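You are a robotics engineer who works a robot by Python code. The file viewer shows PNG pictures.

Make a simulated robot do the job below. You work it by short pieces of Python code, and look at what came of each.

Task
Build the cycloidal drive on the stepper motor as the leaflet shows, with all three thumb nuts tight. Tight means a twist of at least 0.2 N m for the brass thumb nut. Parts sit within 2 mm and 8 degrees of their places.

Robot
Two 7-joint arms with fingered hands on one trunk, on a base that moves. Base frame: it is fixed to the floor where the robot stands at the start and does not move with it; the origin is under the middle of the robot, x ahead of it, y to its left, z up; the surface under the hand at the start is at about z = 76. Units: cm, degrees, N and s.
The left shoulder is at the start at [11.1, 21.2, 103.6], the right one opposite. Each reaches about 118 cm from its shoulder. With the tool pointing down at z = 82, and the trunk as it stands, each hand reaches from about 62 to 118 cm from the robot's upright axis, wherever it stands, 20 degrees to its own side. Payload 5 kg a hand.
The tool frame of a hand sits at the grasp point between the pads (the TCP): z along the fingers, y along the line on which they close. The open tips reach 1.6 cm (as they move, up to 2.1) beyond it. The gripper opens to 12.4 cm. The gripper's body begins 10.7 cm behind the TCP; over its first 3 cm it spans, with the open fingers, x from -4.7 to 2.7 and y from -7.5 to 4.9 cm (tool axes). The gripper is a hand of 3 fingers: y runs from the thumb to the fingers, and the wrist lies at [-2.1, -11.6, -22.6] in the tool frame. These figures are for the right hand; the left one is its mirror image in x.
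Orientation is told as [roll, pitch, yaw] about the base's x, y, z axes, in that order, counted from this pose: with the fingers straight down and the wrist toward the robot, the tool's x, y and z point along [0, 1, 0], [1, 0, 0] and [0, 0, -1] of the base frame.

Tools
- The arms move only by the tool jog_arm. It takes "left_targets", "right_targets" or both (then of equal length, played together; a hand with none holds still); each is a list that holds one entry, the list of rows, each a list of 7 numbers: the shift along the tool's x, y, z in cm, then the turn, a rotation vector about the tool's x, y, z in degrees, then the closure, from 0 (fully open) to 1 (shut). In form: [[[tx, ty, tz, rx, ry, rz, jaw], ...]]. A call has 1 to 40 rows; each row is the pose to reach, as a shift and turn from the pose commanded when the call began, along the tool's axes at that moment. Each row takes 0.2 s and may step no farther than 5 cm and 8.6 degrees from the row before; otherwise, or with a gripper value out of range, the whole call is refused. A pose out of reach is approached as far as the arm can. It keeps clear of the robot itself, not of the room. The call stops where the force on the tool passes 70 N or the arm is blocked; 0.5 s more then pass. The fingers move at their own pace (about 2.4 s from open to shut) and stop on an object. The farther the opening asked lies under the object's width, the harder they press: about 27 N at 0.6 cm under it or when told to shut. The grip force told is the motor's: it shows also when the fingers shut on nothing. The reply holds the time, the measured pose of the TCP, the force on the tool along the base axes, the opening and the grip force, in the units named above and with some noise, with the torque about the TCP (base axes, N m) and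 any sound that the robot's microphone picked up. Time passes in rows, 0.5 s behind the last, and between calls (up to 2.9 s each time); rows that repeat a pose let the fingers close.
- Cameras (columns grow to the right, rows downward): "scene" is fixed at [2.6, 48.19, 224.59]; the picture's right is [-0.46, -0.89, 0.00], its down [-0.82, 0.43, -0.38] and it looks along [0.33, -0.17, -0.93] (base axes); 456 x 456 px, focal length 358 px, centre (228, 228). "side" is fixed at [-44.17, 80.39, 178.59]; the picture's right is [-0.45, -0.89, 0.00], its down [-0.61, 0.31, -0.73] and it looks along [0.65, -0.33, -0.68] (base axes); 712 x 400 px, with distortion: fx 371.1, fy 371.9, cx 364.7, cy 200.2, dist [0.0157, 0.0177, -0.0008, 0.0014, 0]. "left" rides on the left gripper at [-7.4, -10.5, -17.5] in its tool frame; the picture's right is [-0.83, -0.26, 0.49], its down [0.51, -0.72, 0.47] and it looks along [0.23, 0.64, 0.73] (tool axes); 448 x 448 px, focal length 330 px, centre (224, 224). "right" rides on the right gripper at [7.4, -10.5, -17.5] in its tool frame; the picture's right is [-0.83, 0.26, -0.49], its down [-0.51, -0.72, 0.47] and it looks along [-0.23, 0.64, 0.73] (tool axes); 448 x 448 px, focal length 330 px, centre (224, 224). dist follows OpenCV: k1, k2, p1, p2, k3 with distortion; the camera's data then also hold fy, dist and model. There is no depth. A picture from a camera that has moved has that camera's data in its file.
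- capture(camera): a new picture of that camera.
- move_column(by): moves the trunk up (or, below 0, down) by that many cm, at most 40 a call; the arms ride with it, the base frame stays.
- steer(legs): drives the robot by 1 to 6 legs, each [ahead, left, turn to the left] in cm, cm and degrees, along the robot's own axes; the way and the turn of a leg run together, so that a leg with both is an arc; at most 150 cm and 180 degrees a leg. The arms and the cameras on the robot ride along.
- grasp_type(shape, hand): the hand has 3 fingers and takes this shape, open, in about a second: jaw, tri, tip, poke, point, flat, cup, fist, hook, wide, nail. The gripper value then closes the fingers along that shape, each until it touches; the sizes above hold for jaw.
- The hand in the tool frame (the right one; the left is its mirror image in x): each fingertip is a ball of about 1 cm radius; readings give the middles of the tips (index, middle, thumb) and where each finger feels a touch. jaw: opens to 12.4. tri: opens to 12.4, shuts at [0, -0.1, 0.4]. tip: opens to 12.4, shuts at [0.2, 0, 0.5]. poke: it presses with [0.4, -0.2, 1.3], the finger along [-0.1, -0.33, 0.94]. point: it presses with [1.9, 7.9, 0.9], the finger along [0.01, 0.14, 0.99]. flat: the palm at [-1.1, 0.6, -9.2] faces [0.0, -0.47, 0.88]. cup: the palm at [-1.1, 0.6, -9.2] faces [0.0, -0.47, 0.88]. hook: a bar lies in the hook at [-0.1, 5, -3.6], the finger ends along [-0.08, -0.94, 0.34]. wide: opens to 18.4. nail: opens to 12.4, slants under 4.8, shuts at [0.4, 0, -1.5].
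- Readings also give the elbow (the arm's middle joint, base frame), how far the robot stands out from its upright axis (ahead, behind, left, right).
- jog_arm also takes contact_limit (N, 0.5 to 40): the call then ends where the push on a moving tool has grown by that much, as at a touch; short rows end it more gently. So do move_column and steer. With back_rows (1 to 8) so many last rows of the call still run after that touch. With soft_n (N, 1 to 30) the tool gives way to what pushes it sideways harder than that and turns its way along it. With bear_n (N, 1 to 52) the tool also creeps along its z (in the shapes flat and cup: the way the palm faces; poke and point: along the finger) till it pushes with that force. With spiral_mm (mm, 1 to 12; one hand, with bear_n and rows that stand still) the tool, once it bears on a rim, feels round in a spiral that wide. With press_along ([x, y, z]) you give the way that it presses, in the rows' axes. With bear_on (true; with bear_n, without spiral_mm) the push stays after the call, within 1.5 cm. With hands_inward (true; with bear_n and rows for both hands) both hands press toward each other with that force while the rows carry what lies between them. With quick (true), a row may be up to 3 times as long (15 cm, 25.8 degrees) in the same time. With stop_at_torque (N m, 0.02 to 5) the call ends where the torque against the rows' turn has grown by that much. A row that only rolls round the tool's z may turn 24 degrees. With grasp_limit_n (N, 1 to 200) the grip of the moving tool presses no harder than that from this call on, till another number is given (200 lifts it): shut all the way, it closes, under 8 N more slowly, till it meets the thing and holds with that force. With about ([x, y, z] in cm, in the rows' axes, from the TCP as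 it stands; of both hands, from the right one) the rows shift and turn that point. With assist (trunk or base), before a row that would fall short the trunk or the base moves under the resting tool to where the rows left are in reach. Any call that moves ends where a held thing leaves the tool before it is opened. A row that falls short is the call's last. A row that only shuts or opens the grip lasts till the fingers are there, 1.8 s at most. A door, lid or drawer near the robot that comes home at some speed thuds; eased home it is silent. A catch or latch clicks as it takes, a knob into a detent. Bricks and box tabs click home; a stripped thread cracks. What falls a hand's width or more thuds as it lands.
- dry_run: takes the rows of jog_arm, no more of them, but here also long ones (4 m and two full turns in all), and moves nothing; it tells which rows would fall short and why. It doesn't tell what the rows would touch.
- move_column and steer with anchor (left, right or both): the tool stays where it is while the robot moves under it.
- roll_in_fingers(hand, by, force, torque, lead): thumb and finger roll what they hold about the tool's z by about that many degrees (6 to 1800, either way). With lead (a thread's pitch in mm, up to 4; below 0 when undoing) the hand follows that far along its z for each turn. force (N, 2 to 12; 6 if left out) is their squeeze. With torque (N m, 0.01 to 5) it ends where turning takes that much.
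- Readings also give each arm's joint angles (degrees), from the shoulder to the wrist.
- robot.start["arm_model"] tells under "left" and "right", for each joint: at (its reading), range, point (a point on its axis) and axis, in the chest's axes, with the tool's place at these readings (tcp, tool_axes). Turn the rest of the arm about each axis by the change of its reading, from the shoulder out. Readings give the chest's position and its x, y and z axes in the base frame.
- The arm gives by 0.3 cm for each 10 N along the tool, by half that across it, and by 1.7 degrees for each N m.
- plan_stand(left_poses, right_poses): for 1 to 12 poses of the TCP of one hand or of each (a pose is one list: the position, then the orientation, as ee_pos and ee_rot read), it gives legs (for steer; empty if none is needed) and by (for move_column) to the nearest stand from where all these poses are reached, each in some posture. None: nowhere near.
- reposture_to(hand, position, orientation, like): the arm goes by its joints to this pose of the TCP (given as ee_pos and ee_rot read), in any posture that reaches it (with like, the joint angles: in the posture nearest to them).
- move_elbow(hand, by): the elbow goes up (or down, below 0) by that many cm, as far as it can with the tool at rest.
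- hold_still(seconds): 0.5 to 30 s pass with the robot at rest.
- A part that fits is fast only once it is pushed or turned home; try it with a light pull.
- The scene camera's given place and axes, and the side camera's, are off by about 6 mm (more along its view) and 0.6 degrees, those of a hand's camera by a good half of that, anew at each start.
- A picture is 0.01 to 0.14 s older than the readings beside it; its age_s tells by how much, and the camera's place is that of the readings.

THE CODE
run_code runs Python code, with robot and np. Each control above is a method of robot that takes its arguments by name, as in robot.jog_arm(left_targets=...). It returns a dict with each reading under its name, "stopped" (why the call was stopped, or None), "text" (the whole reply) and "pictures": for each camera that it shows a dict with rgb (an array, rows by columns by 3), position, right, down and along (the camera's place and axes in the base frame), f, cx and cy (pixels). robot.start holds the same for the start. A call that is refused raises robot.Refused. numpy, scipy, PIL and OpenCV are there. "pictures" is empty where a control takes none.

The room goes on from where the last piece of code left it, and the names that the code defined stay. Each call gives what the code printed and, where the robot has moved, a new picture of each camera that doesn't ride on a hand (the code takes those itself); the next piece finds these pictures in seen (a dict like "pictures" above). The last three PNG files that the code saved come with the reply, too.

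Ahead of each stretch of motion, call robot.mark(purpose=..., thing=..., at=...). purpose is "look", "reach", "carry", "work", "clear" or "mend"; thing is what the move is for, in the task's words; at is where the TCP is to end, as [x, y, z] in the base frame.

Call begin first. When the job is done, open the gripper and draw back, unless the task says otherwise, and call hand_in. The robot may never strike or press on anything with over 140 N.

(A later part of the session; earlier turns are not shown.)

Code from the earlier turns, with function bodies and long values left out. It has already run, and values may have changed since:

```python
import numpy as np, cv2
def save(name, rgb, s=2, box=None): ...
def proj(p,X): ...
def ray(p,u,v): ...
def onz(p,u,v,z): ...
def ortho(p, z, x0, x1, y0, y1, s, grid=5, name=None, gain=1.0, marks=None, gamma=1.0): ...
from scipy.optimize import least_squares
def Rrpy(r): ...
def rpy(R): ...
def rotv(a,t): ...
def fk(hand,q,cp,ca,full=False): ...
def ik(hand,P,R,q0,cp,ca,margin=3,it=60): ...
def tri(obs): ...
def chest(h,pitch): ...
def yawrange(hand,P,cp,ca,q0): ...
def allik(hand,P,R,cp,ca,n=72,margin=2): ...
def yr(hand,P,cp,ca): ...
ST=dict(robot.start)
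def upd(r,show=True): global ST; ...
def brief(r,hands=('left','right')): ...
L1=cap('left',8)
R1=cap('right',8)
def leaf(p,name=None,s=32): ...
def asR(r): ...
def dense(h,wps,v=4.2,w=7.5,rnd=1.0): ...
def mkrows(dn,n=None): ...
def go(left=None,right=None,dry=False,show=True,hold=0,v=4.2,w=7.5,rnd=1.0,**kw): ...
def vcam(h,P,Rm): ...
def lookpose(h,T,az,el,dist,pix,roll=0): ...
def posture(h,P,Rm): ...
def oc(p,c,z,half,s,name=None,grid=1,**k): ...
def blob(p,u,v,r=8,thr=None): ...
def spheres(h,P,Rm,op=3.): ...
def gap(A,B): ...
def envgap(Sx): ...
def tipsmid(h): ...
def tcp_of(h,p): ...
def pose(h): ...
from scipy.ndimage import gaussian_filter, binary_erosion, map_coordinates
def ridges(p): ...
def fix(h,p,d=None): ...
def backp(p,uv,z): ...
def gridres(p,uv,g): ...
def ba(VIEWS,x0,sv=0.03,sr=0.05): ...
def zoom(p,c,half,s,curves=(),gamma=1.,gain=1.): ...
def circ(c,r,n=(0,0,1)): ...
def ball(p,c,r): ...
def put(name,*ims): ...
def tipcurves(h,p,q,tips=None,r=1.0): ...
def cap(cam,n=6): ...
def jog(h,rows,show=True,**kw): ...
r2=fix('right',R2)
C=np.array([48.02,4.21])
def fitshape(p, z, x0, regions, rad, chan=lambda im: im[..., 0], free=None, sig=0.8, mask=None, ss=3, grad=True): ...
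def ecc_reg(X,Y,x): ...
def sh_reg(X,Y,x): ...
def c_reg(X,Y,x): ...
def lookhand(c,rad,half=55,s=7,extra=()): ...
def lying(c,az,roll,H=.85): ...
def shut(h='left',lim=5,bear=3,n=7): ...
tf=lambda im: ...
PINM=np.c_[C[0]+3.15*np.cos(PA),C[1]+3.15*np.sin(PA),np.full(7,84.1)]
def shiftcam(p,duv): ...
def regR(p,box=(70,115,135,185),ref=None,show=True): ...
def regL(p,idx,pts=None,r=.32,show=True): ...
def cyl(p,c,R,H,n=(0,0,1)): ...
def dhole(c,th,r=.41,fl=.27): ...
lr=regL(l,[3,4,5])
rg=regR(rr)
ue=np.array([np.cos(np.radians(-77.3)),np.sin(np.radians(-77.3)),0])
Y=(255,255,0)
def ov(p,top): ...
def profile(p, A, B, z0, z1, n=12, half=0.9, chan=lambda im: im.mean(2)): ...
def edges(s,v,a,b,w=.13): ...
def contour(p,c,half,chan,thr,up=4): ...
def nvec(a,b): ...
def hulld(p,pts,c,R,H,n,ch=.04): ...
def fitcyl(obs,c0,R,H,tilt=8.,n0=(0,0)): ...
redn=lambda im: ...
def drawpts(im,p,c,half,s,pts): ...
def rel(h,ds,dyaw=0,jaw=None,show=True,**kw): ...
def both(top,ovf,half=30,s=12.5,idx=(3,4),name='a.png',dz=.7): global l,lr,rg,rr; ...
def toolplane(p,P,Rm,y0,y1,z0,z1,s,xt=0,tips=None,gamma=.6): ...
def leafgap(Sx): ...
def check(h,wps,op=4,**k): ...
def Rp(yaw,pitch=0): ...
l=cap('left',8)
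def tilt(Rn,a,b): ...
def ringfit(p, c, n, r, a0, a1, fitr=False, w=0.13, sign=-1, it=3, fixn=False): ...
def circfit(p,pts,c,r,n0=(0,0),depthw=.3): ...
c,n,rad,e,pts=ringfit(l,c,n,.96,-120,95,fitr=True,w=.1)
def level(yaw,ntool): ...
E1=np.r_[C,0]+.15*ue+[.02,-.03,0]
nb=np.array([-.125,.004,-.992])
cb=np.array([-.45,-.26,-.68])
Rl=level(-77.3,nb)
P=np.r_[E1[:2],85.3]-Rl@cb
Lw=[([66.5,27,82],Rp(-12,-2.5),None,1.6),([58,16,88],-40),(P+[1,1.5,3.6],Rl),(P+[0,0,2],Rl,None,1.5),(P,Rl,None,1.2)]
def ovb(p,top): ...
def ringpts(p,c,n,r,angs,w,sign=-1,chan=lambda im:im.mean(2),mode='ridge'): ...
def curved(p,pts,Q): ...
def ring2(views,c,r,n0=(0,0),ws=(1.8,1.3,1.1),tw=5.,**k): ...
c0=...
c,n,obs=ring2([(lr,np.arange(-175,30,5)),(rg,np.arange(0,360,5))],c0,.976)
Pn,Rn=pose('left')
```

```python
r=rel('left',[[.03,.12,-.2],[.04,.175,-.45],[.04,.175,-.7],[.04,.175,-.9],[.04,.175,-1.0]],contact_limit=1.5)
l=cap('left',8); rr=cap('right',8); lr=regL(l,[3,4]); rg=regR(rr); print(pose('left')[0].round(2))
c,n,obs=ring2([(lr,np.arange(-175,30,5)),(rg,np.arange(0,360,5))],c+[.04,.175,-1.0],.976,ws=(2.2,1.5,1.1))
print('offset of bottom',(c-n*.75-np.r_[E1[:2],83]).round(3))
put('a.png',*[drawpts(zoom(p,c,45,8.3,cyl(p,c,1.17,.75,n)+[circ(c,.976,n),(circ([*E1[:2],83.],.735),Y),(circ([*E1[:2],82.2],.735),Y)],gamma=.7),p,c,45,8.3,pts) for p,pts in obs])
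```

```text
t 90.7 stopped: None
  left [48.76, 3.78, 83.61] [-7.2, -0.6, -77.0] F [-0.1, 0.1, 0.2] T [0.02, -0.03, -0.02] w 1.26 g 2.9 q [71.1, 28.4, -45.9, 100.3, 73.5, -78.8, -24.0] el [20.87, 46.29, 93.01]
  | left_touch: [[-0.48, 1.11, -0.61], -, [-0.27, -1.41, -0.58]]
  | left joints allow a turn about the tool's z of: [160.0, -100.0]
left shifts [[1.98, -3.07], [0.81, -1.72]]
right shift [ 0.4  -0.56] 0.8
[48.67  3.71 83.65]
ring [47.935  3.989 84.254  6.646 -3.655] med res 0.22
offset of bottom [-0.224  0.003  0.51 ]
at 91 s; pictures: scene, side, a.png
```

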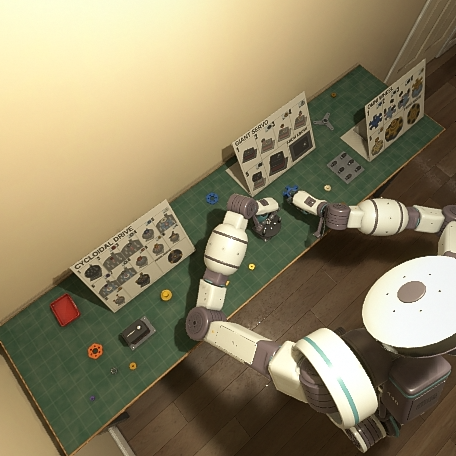

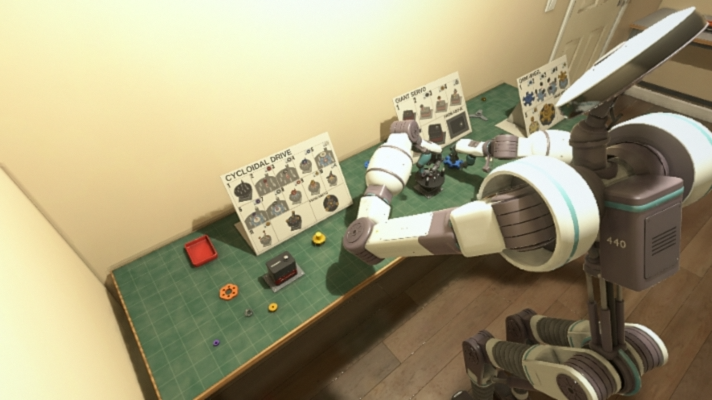

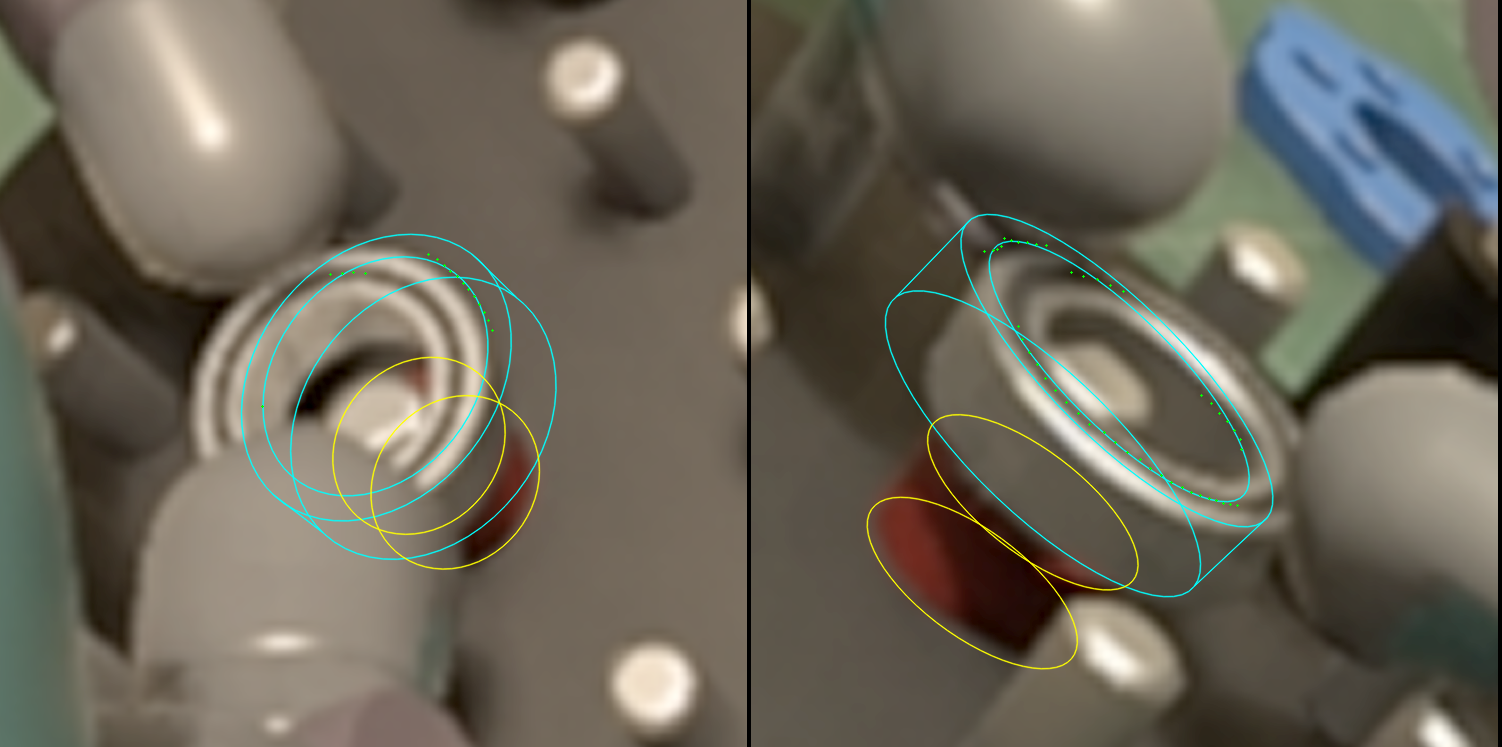

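```python
def regL(p,idx,pts=None,r=.29,show=True,sr=6):
    pts=PINM if pts is None else pts; ds=[]; I=np.minimum(p['rgb'].astype(float).mean(2),190)
    for i in idx:
        T=pts[i]; a=proj(p,np.vstack([circ(T,r*k)[:-1:3] for k in(.3,.6,.85)])); b=proj(p,np.vstack([circ(T,r*k)[:-1:3] for k in(1.35,1.6)]))
        sc=lambda d:map_coordinates(I,(a+d-.5).T[::-1],order=1).mean()-map_coordinates(I,(b+d-.5).T[::-1],order=1).mean()
        G=[(u,v) for u in np.arange(-sr,sr+.1,.5) for v in np.arange(-sr,sr+.1,.5)]; d=np.array(max(G,key=lambda d:sc(np.array(d))))
        X=onz(p,*(proj(p,T)+d),T[2]); x,e,sg=fitshape(p,T[2],[*X[:2],.32 if r>.27 else .24],c_reg,.52,lambda im:np.minimum(im.mean(2),190),free=[0,1],grad=False); ds.append(proj(p,[x[0],x[1],T[2]])-proj(p,T))
    d=np.median(ds,0)
    if show: print('left shifts',np.round(ds,2).tolist())
    return shiftcam(p,d)
lr=regL(l,[3,4]); 
def brgfit(c0,show='a.png',base=(83.,82.2),E=None):
    E=E1 if E is None else E
    c,n,obs=ring2([(lr,np.arange(-175,30,5)),(rg,np.arange(0,360,5))],c0,.976,ws=(1.8,1.4,1.1))
    print('offset of bottom',(c-n*.75-np.r_[E[:2],base[0]]).round(3))
    put(show,*[drawpts(zoom(p,c,50,7.5,cyl(p,c,1.17,.75,n)+[circ(c,.976,n)]+[(circ([*E[:2],z],.735),Y) for z in base]+[(circ(T,.32),(255,0,255)) for T in PINM],gamma=.7),p,c,50,7.5,pts) for p,pts in obs])
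    return c,n
c0=tri([(lr,*(proj(shiftcam(l,[1.4,-2.4]),c)-45+np.array([342,388])/8.3)),(rg,*(proj(rg,c)-45+np.array([1140-751,385])/8.3))]); print(c0)
c,n=brgfit(c0)
```

```text
left shifts [[1.1, -2.23], [1.15, -1.68]]
[48.18837178  4.00081933 84.17195987]
ring [ 4.8283e+01  3.9720e+00  8.4184e+01 -2.8330e+00 -6.0000e-03] med res 0.23
offset of bottom [ 0.247 -0.062  0.435]
at 91 s; pictures: a.png
```

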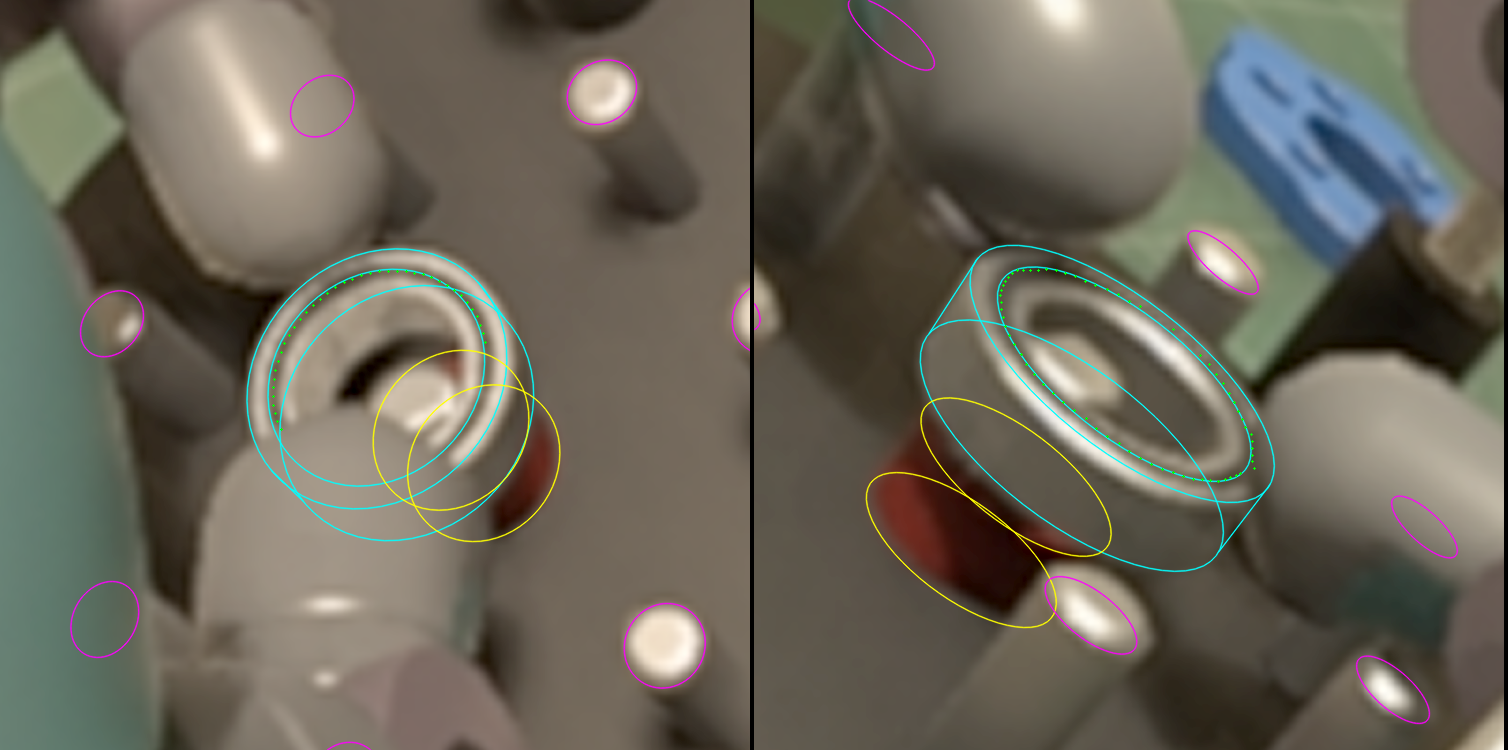

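```python
def snap(idx=(3,4)):
    global l,rr,lr,rg
    l=cap('left',8); rr=cap('right',8); lr=regL(l,idx); rg=regR(rr); P_,R_=tcp_of('left',l); print('tcp',P_.round(2),rpy(R_).round(2)); return P_,R_
r=rel('left',[[-.12,.03,0],[-.22,.06,0]])
snap(); c,n=brgfit(c+[-.17,.05,0])
```

```text
t 91.3 stopped: None
  left [48.39, 3.95, 83.62] [-7.2, -0.5, -77.0] F [0.0, 0.4, -0.1] T [0.01, -0.01, -0.03] w 1.26 g 2.6 q [70.9, 28.7, -45.8, 100.9, 73.4, -78.8, -23.8] el [20.64, 46.57, 93.01]
  | left_touch: [[-0.38, 0.73, -0.66], -, [-0.26, -1.37, -0.51]]
  | left joints allow a turn about the tool's z of: [160.0, -100.0]
left shifts [[1.36, -0.1], [1.33, -0.22]]
right shift [ 0.75 -0.58] 0.71
tcp [48.34  3.96 83.63] [ -7.08  -0.48 -77.03]
ring [48.089  4.044 84.154  5.982 -5.345] med res 0.35
offset of bottom [-0.062  0.079  0.411]
at 91 s; pictures: scene, side, a.png
```

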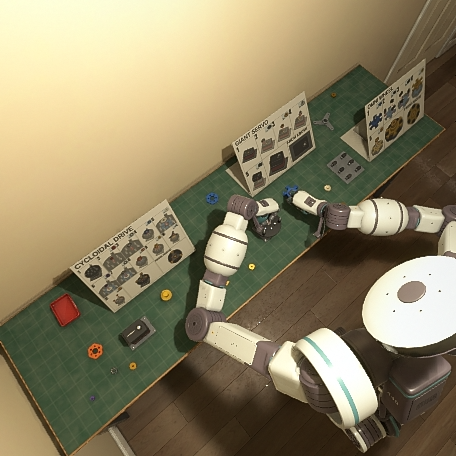

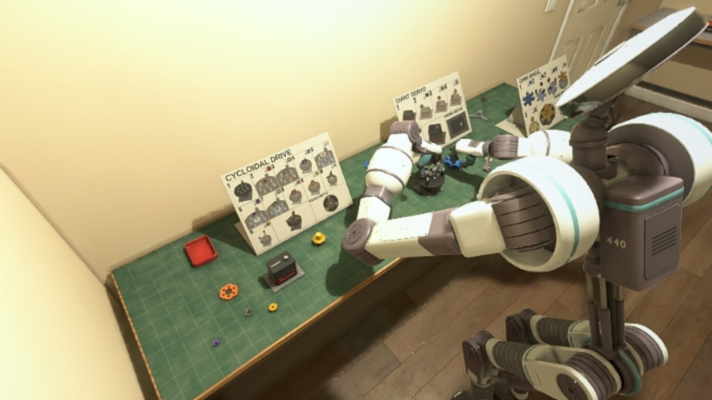

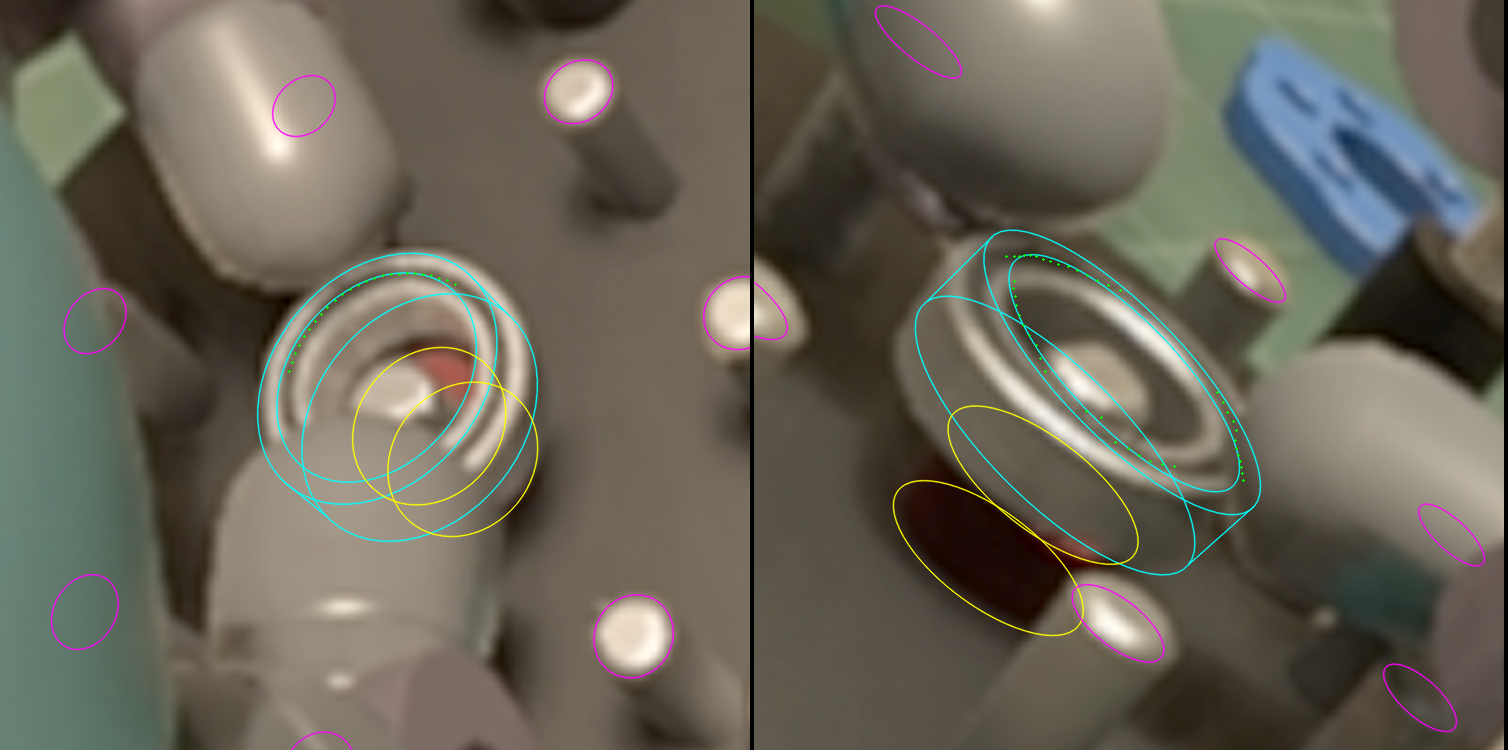

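```python
def ringsearch(views,c0,r=.976,dr=.12,rng=.36,st=.04):
    g=np.arange(-rng,rng+.01,st); G=np.stack(np.meshgrid(g,g,g,indexing='ij'),-1).reshape(-1,3); tot=0
    for p,angs in views:
        I=np.log(gaussian_filter(p['rgb'].astype(float).mean(2),.4)+20); t=np.radians(angs); e=np.c_[np.cos(t),np.sin(t),0*t]
        duv=proj(p,c0+G)-proj(p,c0); S_=[]
        for k in(-dr,0,dr):
            uv=proj(p,c0+(r+k)*e)[None]+duv[:,None]-.5; S_.append(map_coordinates(I,[uv[...,1],uv[...,0]],order=1))
        tot=tot+np.clip(np.minimum(S_[0],S_[2])-S_[1],-.1,.25).mean(1)
    return c0+G[np.argmax(tot)]
_brg=brgfit
def brgfit(c0,**k):
    c0=ringsearch([(lr,np.arange(-175,30,6)),(rg,np.arange(0,360,6))],np.array(c0)); return _brg(c0,**k)
c,n=brgfit(c)
```

```text
ring [47.935  4.115 84.177 -2.42   0.221] med res 0.13
offset of bottom [-0.106  0.079  0.428]
at 91 s; pictures: a.png
```

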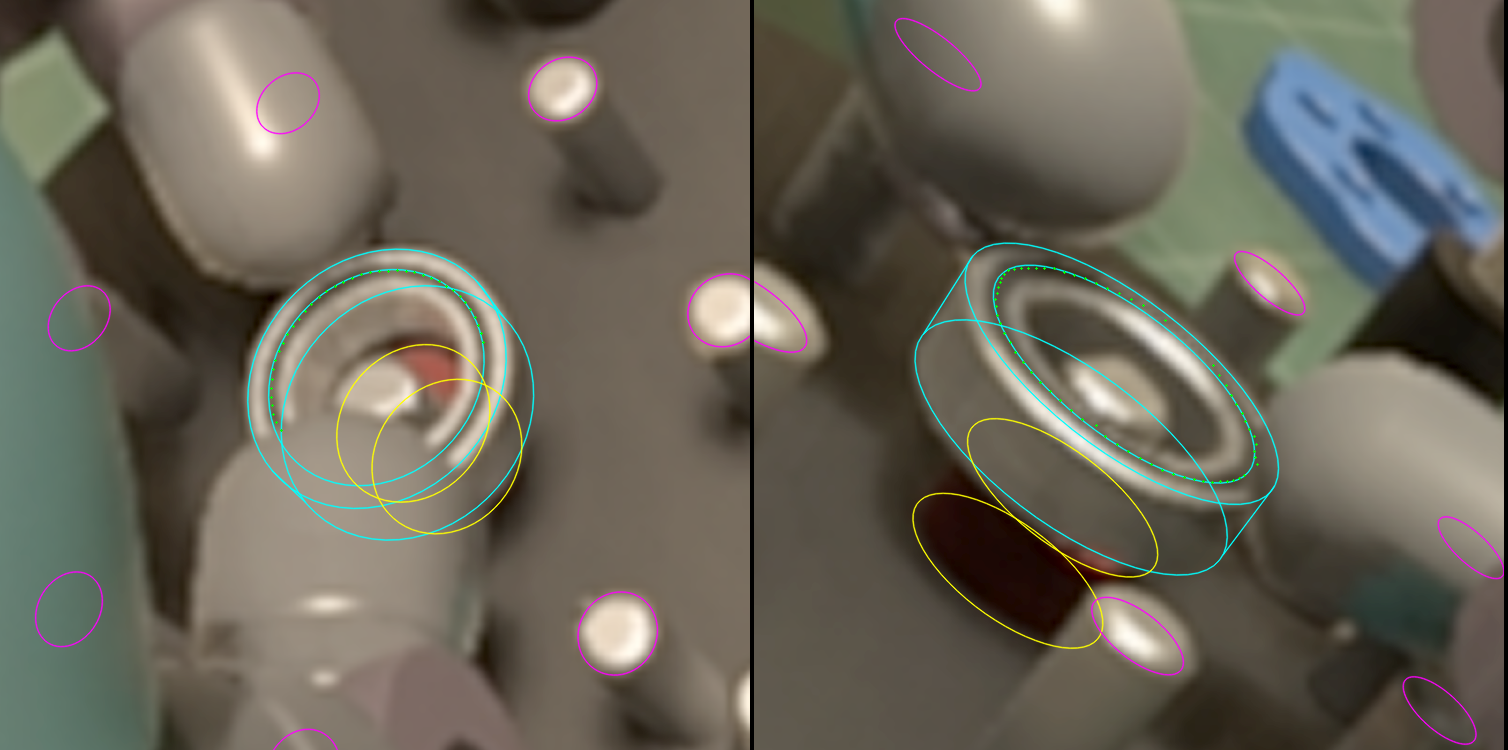

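```python
r=rel('left',[[.07,-.055,-.03],[.07,-.055,-.03]])
snap(); c,n=brgfit(c+[.1,-.06,0])
```

```text
t 91.8 stopped: None
  left [48.36, 3.99, 83.59] [-7.2, -0.5, -77.0] F [0.4, 0.1, 1.6] T [-0.04, -0.04, 0.02] w 1.26 g 3.4 q [70.9, 28.5, -45.8, 100.7, 73.4, -78.7, -23.8] el [20.78, 46.47, 92.7]
  | left_touch: [[-0.4, 1.33, -0.59], -, [-0.27, -1.48, -0.47]]
  | left joints allow a turn about the tool's z of: [160.0, -100.0]
left shifts [[1.79, -1.01], [1.82, -1.1]]
right shift [ 0.8  -0.22] 0.7
tcp [48.3   3.84 83.69] [ -7.21  -0.42 -77.07]
ring [47.953  4.039 84.159 -2.881  1.627] med res 0.16
offset of bottom [-0.082 -0.016  0.41 ]
at 92 s; pictures: scene, side, a.png
```

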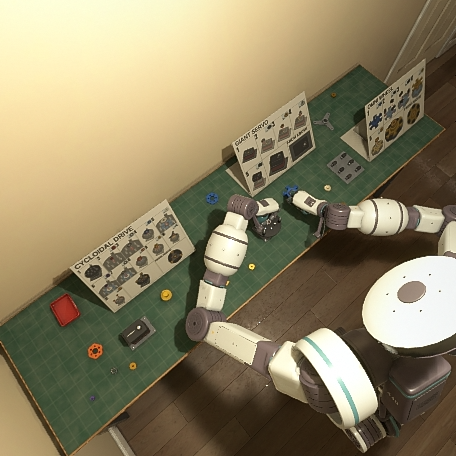

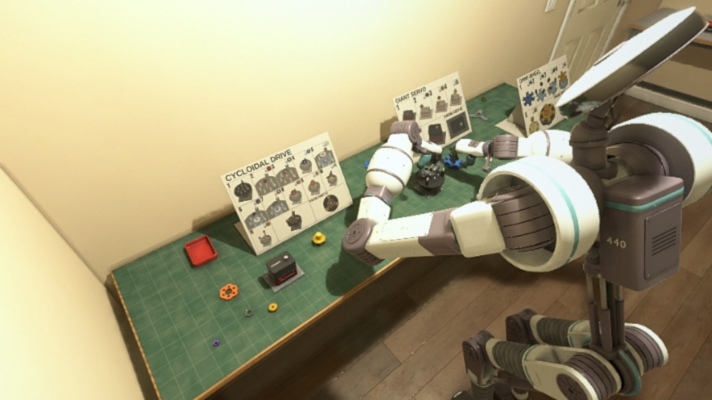

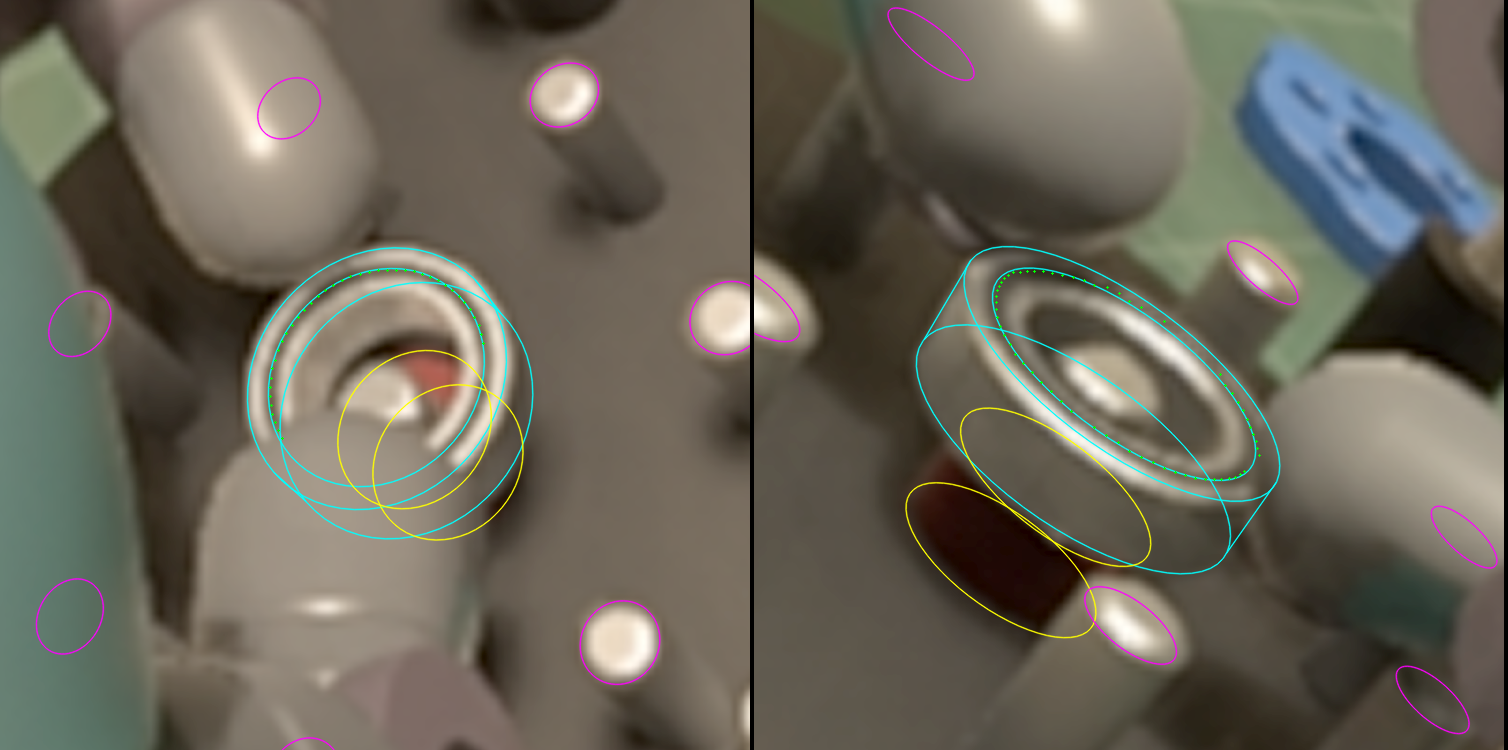

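```python
r=rel('left',[[.09,0,0],[.09,0,0]],show=False)
snap(); c,n=brgfit(c+[.09,0,0],show='b.png')
off=(c-n*.4)[:2]-E1[:2]; print(off)
if np.linalg.norm(off)<.065:
    robot.mark(purpose='clear',thing='first bearing',at=[48.5,3.9,83.7])
    r=jog('left',[[0,0,0,0,0,0,.76]]*3)
    snap(); put('a.png',*[zoom(p,np.r_[E1[:2],83.3],50,7.5,cyl(p,np.r_[E1[:2],82.95],1.17,.75),gamma=.7) for p in(lr,rg)])
```

```text
left shifts [[1.04, 1.13], [0.83, 1.05]]
right shift [ 0.66 -0.35] 0.68
tcp [48.51  3.99 83.62] [ -7.11  -0.57 -77.04]
ring [48.076  4.08  84.14  -2.952  1.621] med res 0.17
offset of bottom [0.042 0.025 0.391]
[0.02359683 0.03472046]
t 94.2 stopped: None
  left [48.61, 3.93, 83.84] [-7.1, -0.8, -77.0] F [1.1, 0.4, 5.4] T [-0.11, 0.0, -0.02] w 3.45 g 0.0 q [71.0, 28.5, -45.7, 100.6, 73.6, -78.6, -24.0] el [20.87, 46.64, 92.9]
  | left_mean force: [-0.1, 1.05, 3.09]
  | left_touch: [[-0.75, 2.3, -0.49], -, -]
  | right_mean force: [-0.01, 0.0, 0.03]
  | left joints allow a turn about the tool's z of: [160.0, -100.0]
left shifts [[1.55, -0.93], [1.52, -0.69]]
right shift [ 0.48 -0.8 ] 0.8
tcp [48.49  3.85 83.8 ] [ -7.26  -0.7  -77.02]
at 94 s; pictures: scene, side, b.png, a.png
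```

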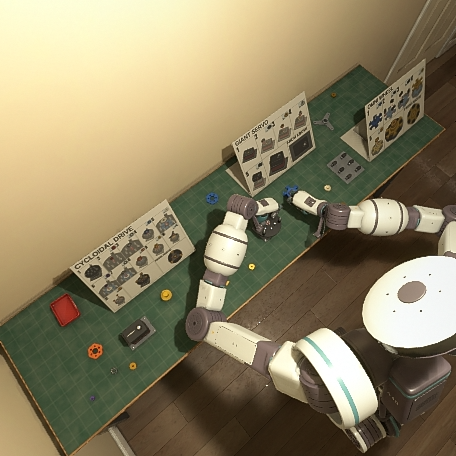

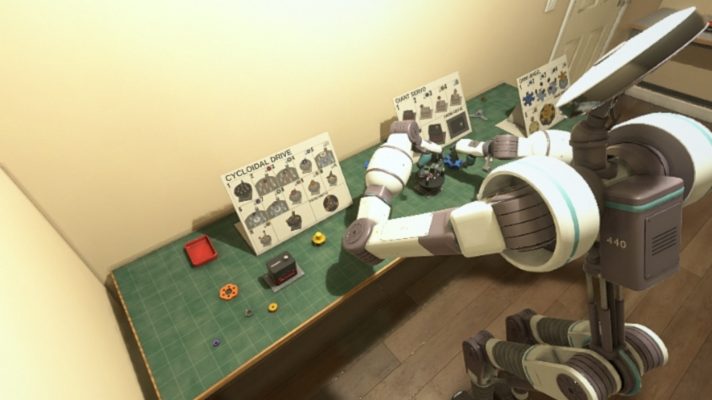

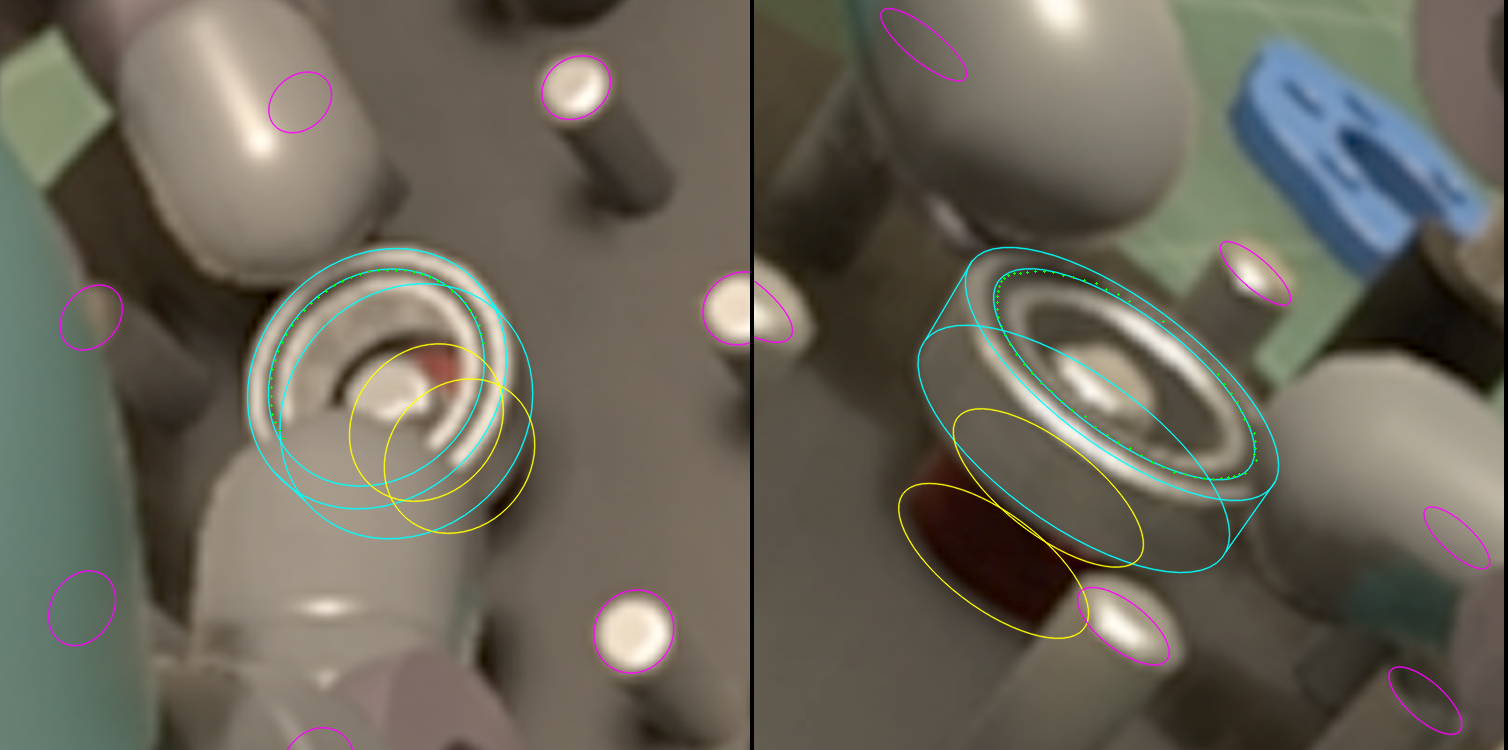

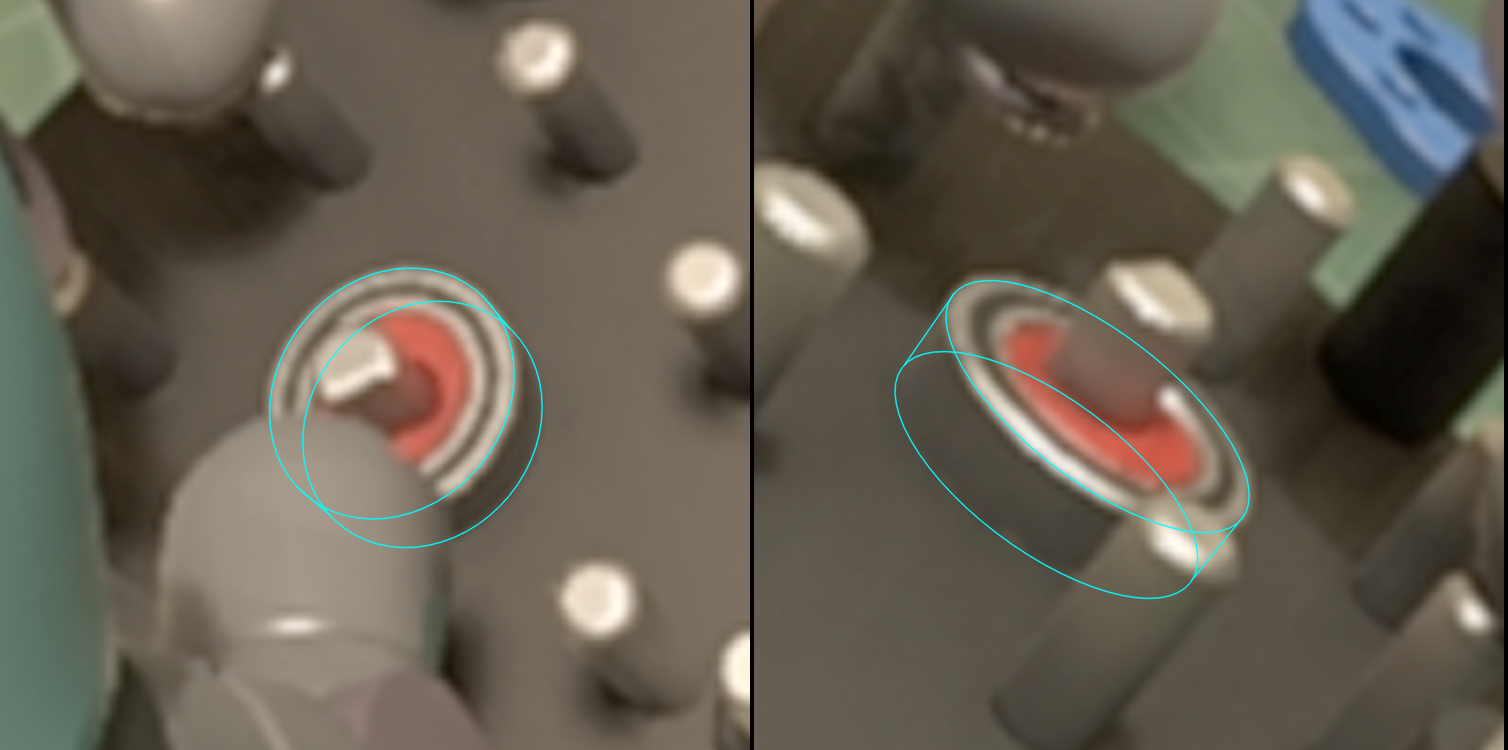

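```python
Pb,_=None,None
c,n=brgfit(np.r_[E1[:2],82.95],show='b.png'); E1=np.r_[c[:2],0]
def cyc(cx,cy,phi,off=0.,z=0.,Rr=3.15,e=.15,rp=.32,n=361):
    # outline of the disc; phi (deg) is the direction of a valley
    t=np.linspace(0,2*np.pi,n); x=Rr*np.cos(t)-e*np.cos(7*t); y=Rr*np.sin(t)-e*np.sin(7*t); dx=-Rr*np.sin(t)+7*e*np.sin(7*t); dy=Rr*np.cos(t)-7*e*np.cos(7*t); L_=np.hypot(dx,dy)
    x,y=x-(rp+off)*dy/L_,y+(rp+off)*dx/L_; a=np.radians(phi)
    return np.c_[cx+x*np.cos(a)-y*np.sin(a),cy+x*np.sin(a)+y*np.cos(a),np.full(n,z)]
_o=cyc(0,0,0,n=721); _oa=np.unwrap(np.arctan2(_o[:,1],_o[:,0])); _or=np.hypot(_o[:,0],_o[:,1]); print(_or.min(),_or.max())
def disc_reg(X,Y,x):
    cx,cy,ph,off,rc,Rh,rh,hp=x; dx,dy=X-cx,Y-cy; r=np.hypot(dx,dy); a=np.arctan2(dy,dx)-ph
    ah=(a-hp+np.pi/6)%(np.pi/3)-np.pi/6
    return [np.minimum(r-rc,np.hypot(r*np.cos(ah)-Rh,r*np.sin(ah))-rh),r-(np.interp(a%(2*np.pi),_oa,_or)-off)]
r1=fix('right',R1); l1=fix('left',L1)
bc=onz(r2,(1140-762)/1.7,243/1.7,76.7); print(bc,onz(r1,(875-762)/1.7,497/1.7,76.7),onz(l1,724/1.7,227/1.7,76.7))
put('a.png',oc(r2,bc,76.7,3.6,105),oc(r1,bc,76.7,3.6,105))
```

```text
ring [48.088  4.059 82.994  1.662  0.398] med res 0.2
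offset of bottom [-0.007  0.02  -0.756]
2.6799999999999997 2.9800000000000004
[72.3972045  18.53722393 76.7       ] [72.76548533 18.77067479 76.7       ] [72.42296085 18.5392894  76.7       ]
at 94 s; pictures: b.png, a.png
```

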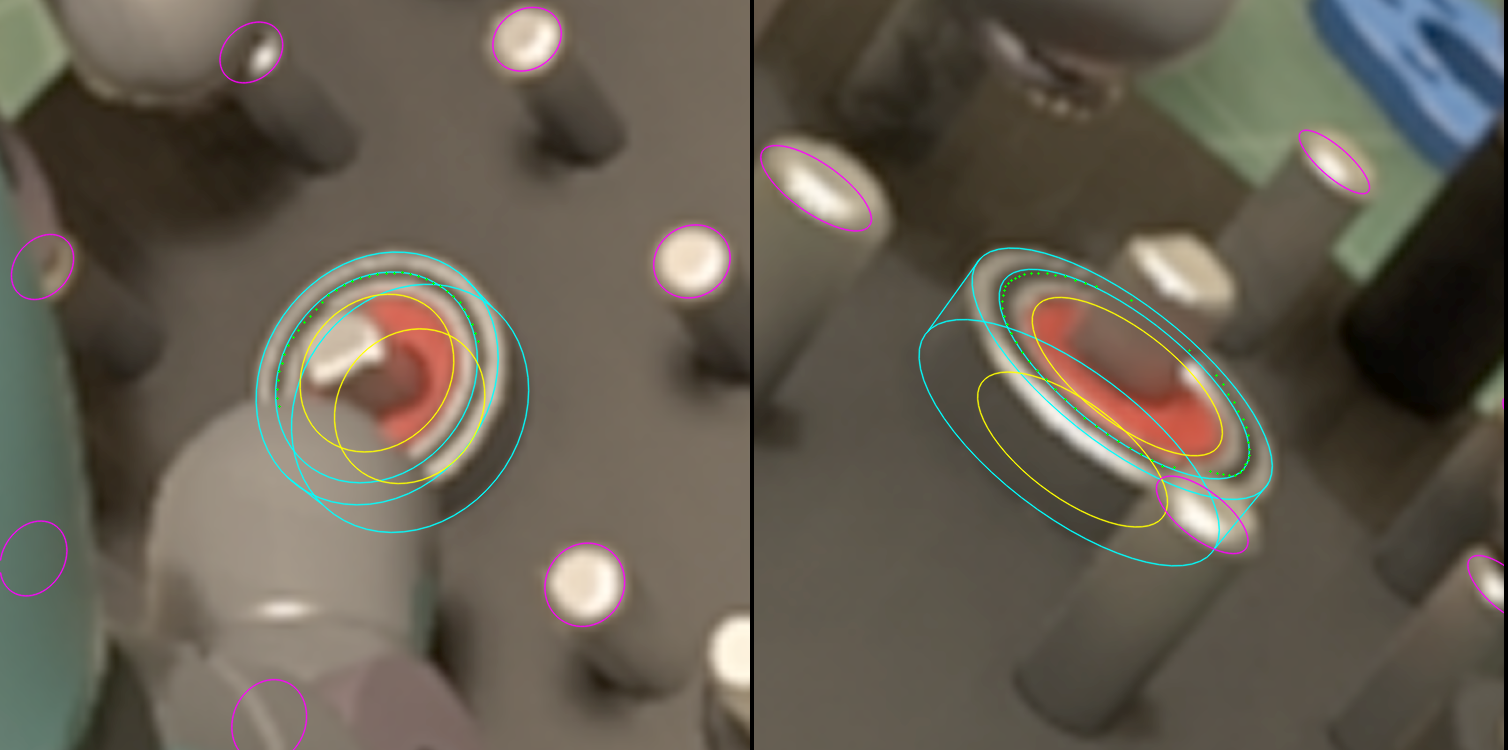

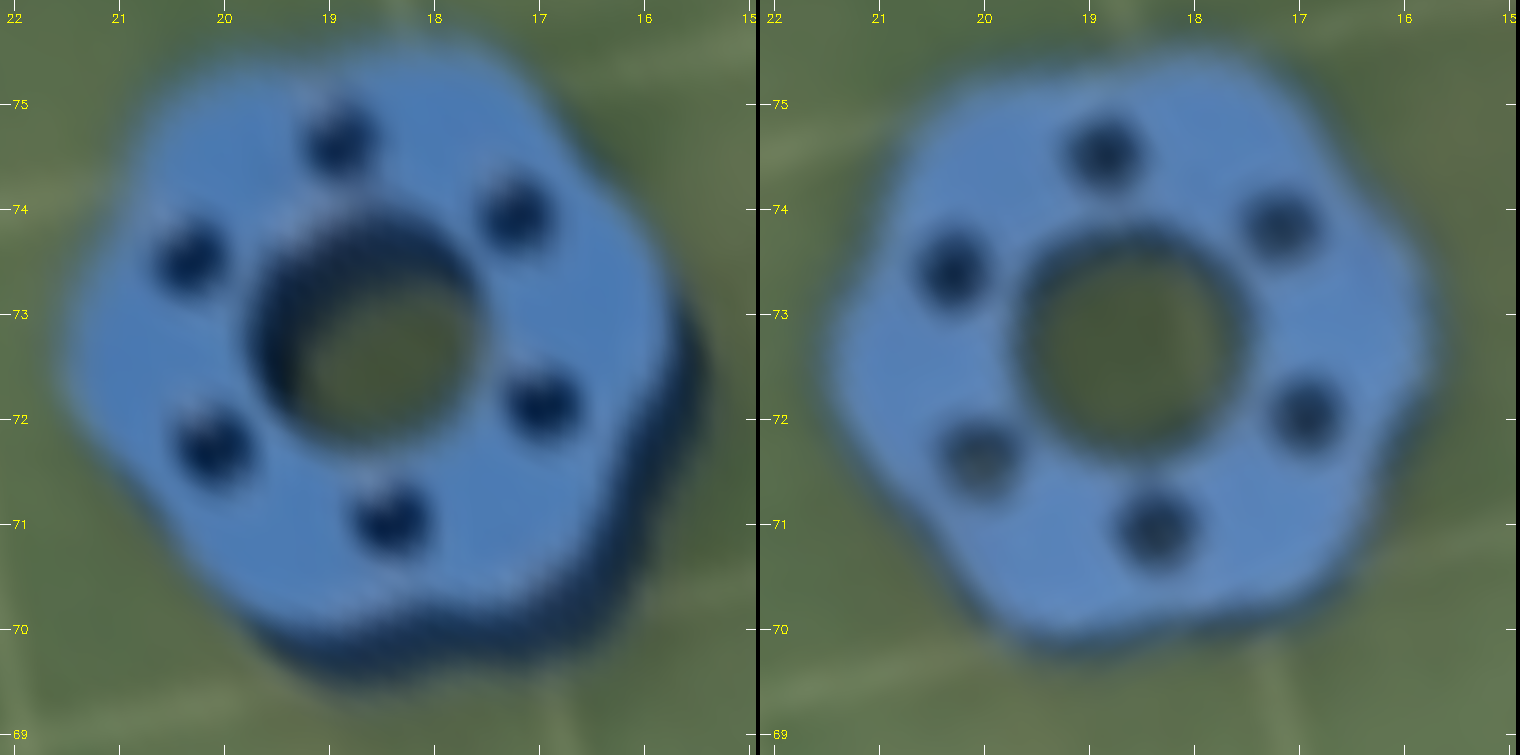

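```python
Pn,Rn=pose('left'); bd=np.array([72.8,18.6,76.75])
robot.mark(purpose='reach',thing='blue cycloid disc',at=[72.8,18.9,76])
Rl=Rp(7.6,0); P=np.r_[bd[:2],79]-Rl@[-.3,-.1,0]
Lw=[(Pn+[0,0,1.5],None,.74,1.2),(Pn+[.3,.8,4.5],-72,.7,2),([60,14,88],-30,.6),(P+[0,0,3],Rl,.55),(P,Rl,.55,1.5)]
check('left',Lw,7)
r=go(Lw)
l,im=lookhand(bd,2.65,half=90,s=4.3); put('a.png',im,oc(l,bd,76.75,3.6,105,gamma=.7))
```

```text
rows 19 leaflet gap 7.6 other hand 4.0
t 98.3 stopped: None
  left [73.01, 18.98, 78.94] [0.5, 0.0, 7.8] F [0.5, 0.4, -0.4] T [0.0, -0.01, 0.01] w 5.52 g 0.1 q [73.4, 21.3, -40.4, 79.6, 18.4, -76.4, 40.6] el [23.73, 41.3, 93.25]
  | left joints allow a turn about the tool's z of: [110.0, -110.0]
tcp [73.09 19.05 78.99] [ 0.54 -0.06  7.65] tips [[-0.22, 3.75, -0.75], [1.28, -0.32, -5.74], [-0.21, -3.97, -1.0]] thing in tool [-0.43 -0.35  2.24]
at 98 s; pictures: scene, side, a.png
```

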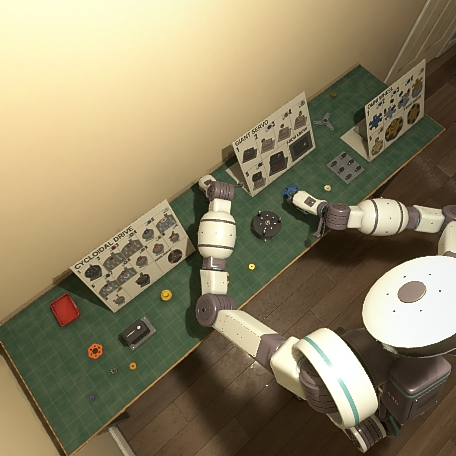

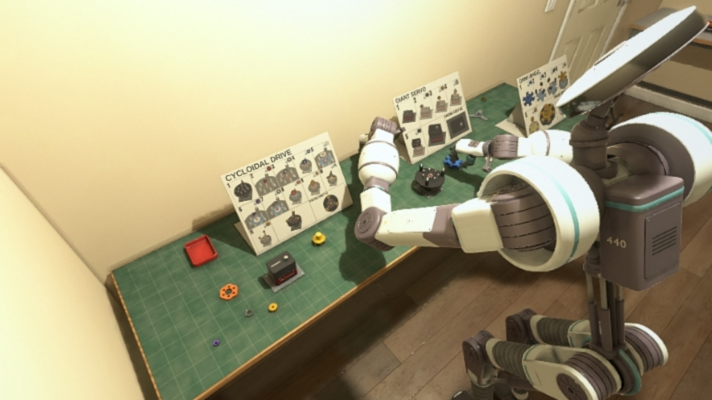

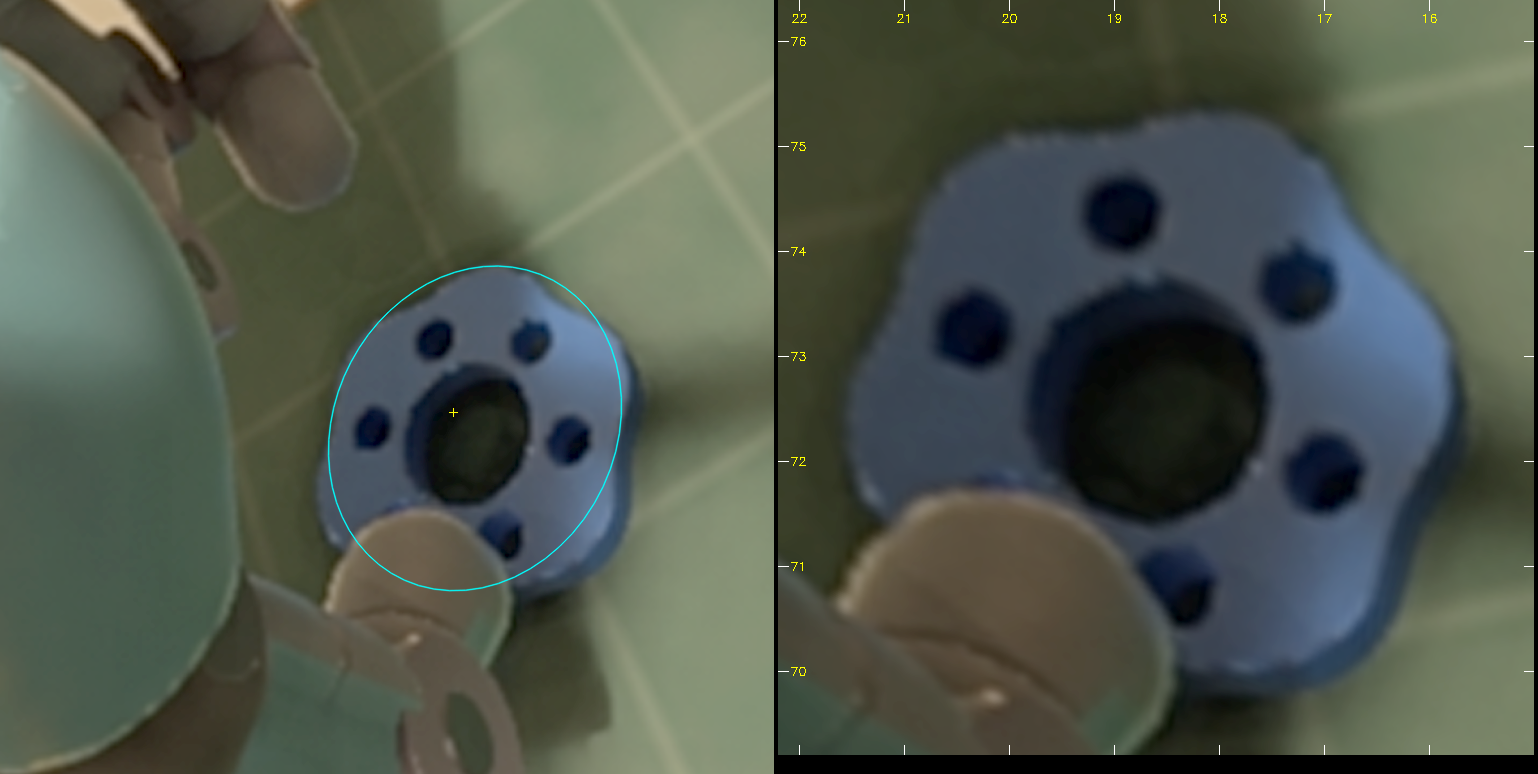

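```python
blu=lambda im:np.clip(im[...,2]-.5*im[...,0]-.5*im[...,1],-5,25)
def holes(p,c,z,ph,ks,Rh=1.8,r=.36,chan=lambda im:im.mean(2)):
    out=[];an=[]
    for k in ks:
        a=np.radians(ph+60*k); x,e,sg=fitshape(p,z,[c[0]+Rh*np.cos(a),c[1]+Rh*np.sin(a),r],c_reg,.55,chan,grad=True); out.append(x[0]+1j*x[1]); an.append(np.exp(1j*a))
    A=np.c_[np.ones(len(an)),an]; w=np.linalg.lstsq(A,np.array(out),rcond=None)[0]
    print('holes: centre',np.round([w[0].real,w[0].imag],3),'R',abs(w[1]).round(3),'dir',(ph+np.degrees(np.angle(w[1]))).round(2),'res',abs(A@w-out).max().round(3))
    return np.array([w[0].real,w[0].imag,z]),ph+np.degrees(np.angle(w[1]))
bd,ph=holes(l,[72.57,18.65],76.7,8.3,[0,1,-1,-2])
Pn,Rn=pose('left'); Rl=Rp(ph,0); P=np.r_[bd[:2],76.9]-Rl@[-.25,-.1,0]
r=go([(P+[0,0,1],Rl,.57,.7),(P,Rl,.57,.6)],rnd=.6)
l,im=lookhand(bd,2.65,half=90,s=4.3); bd,ph=holes(l,bd,76.7,ph,[0,1,-1,-2]); Pn,Rn=pose('left'); print((Rn.T@(bd-Pn)).round(2))
put('a.png',zoom(l,bd,80,5,[cyc(*bd[:2],ph,.03,76.7),cyc(*bd[:2],ph,.03,76)],gamma=.7))
```

```text
holes: centre [72.6 18.7] R 1.803 dir 7.8 res 0.006
t 99.7 stopped: None
  left [72.49, 18.87, 76.9] [-0.2, -0.2, 7.6] F [0.4, 0.4, 0.5] T [0.01, 0.03, -0.02] w 5.36 g 0.1 q [72.3, 21.9, -41.3, 79.5, 18.4, -74.4, 41.8] el [22.92, 41.68, 92.11]
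  | left joints allow a turn about the tool's z of: [110.0, -110.0]
tcp [72.51 18.91 76.88] [-0.18 -0.09  7.54] tips [[-0.2, 3.73, -0.99], [1.39, -0.41, -5.59], [-0.18, -3.69, -1.24]] thing in tool [-0.22  0.06  0.18]
holes: centre [72.498 18.698] R 1.803 dir 7.31 res 0.024
[-0.21 -0.04  0.18]
at 100 s; pictures: scene, side, a.png
```

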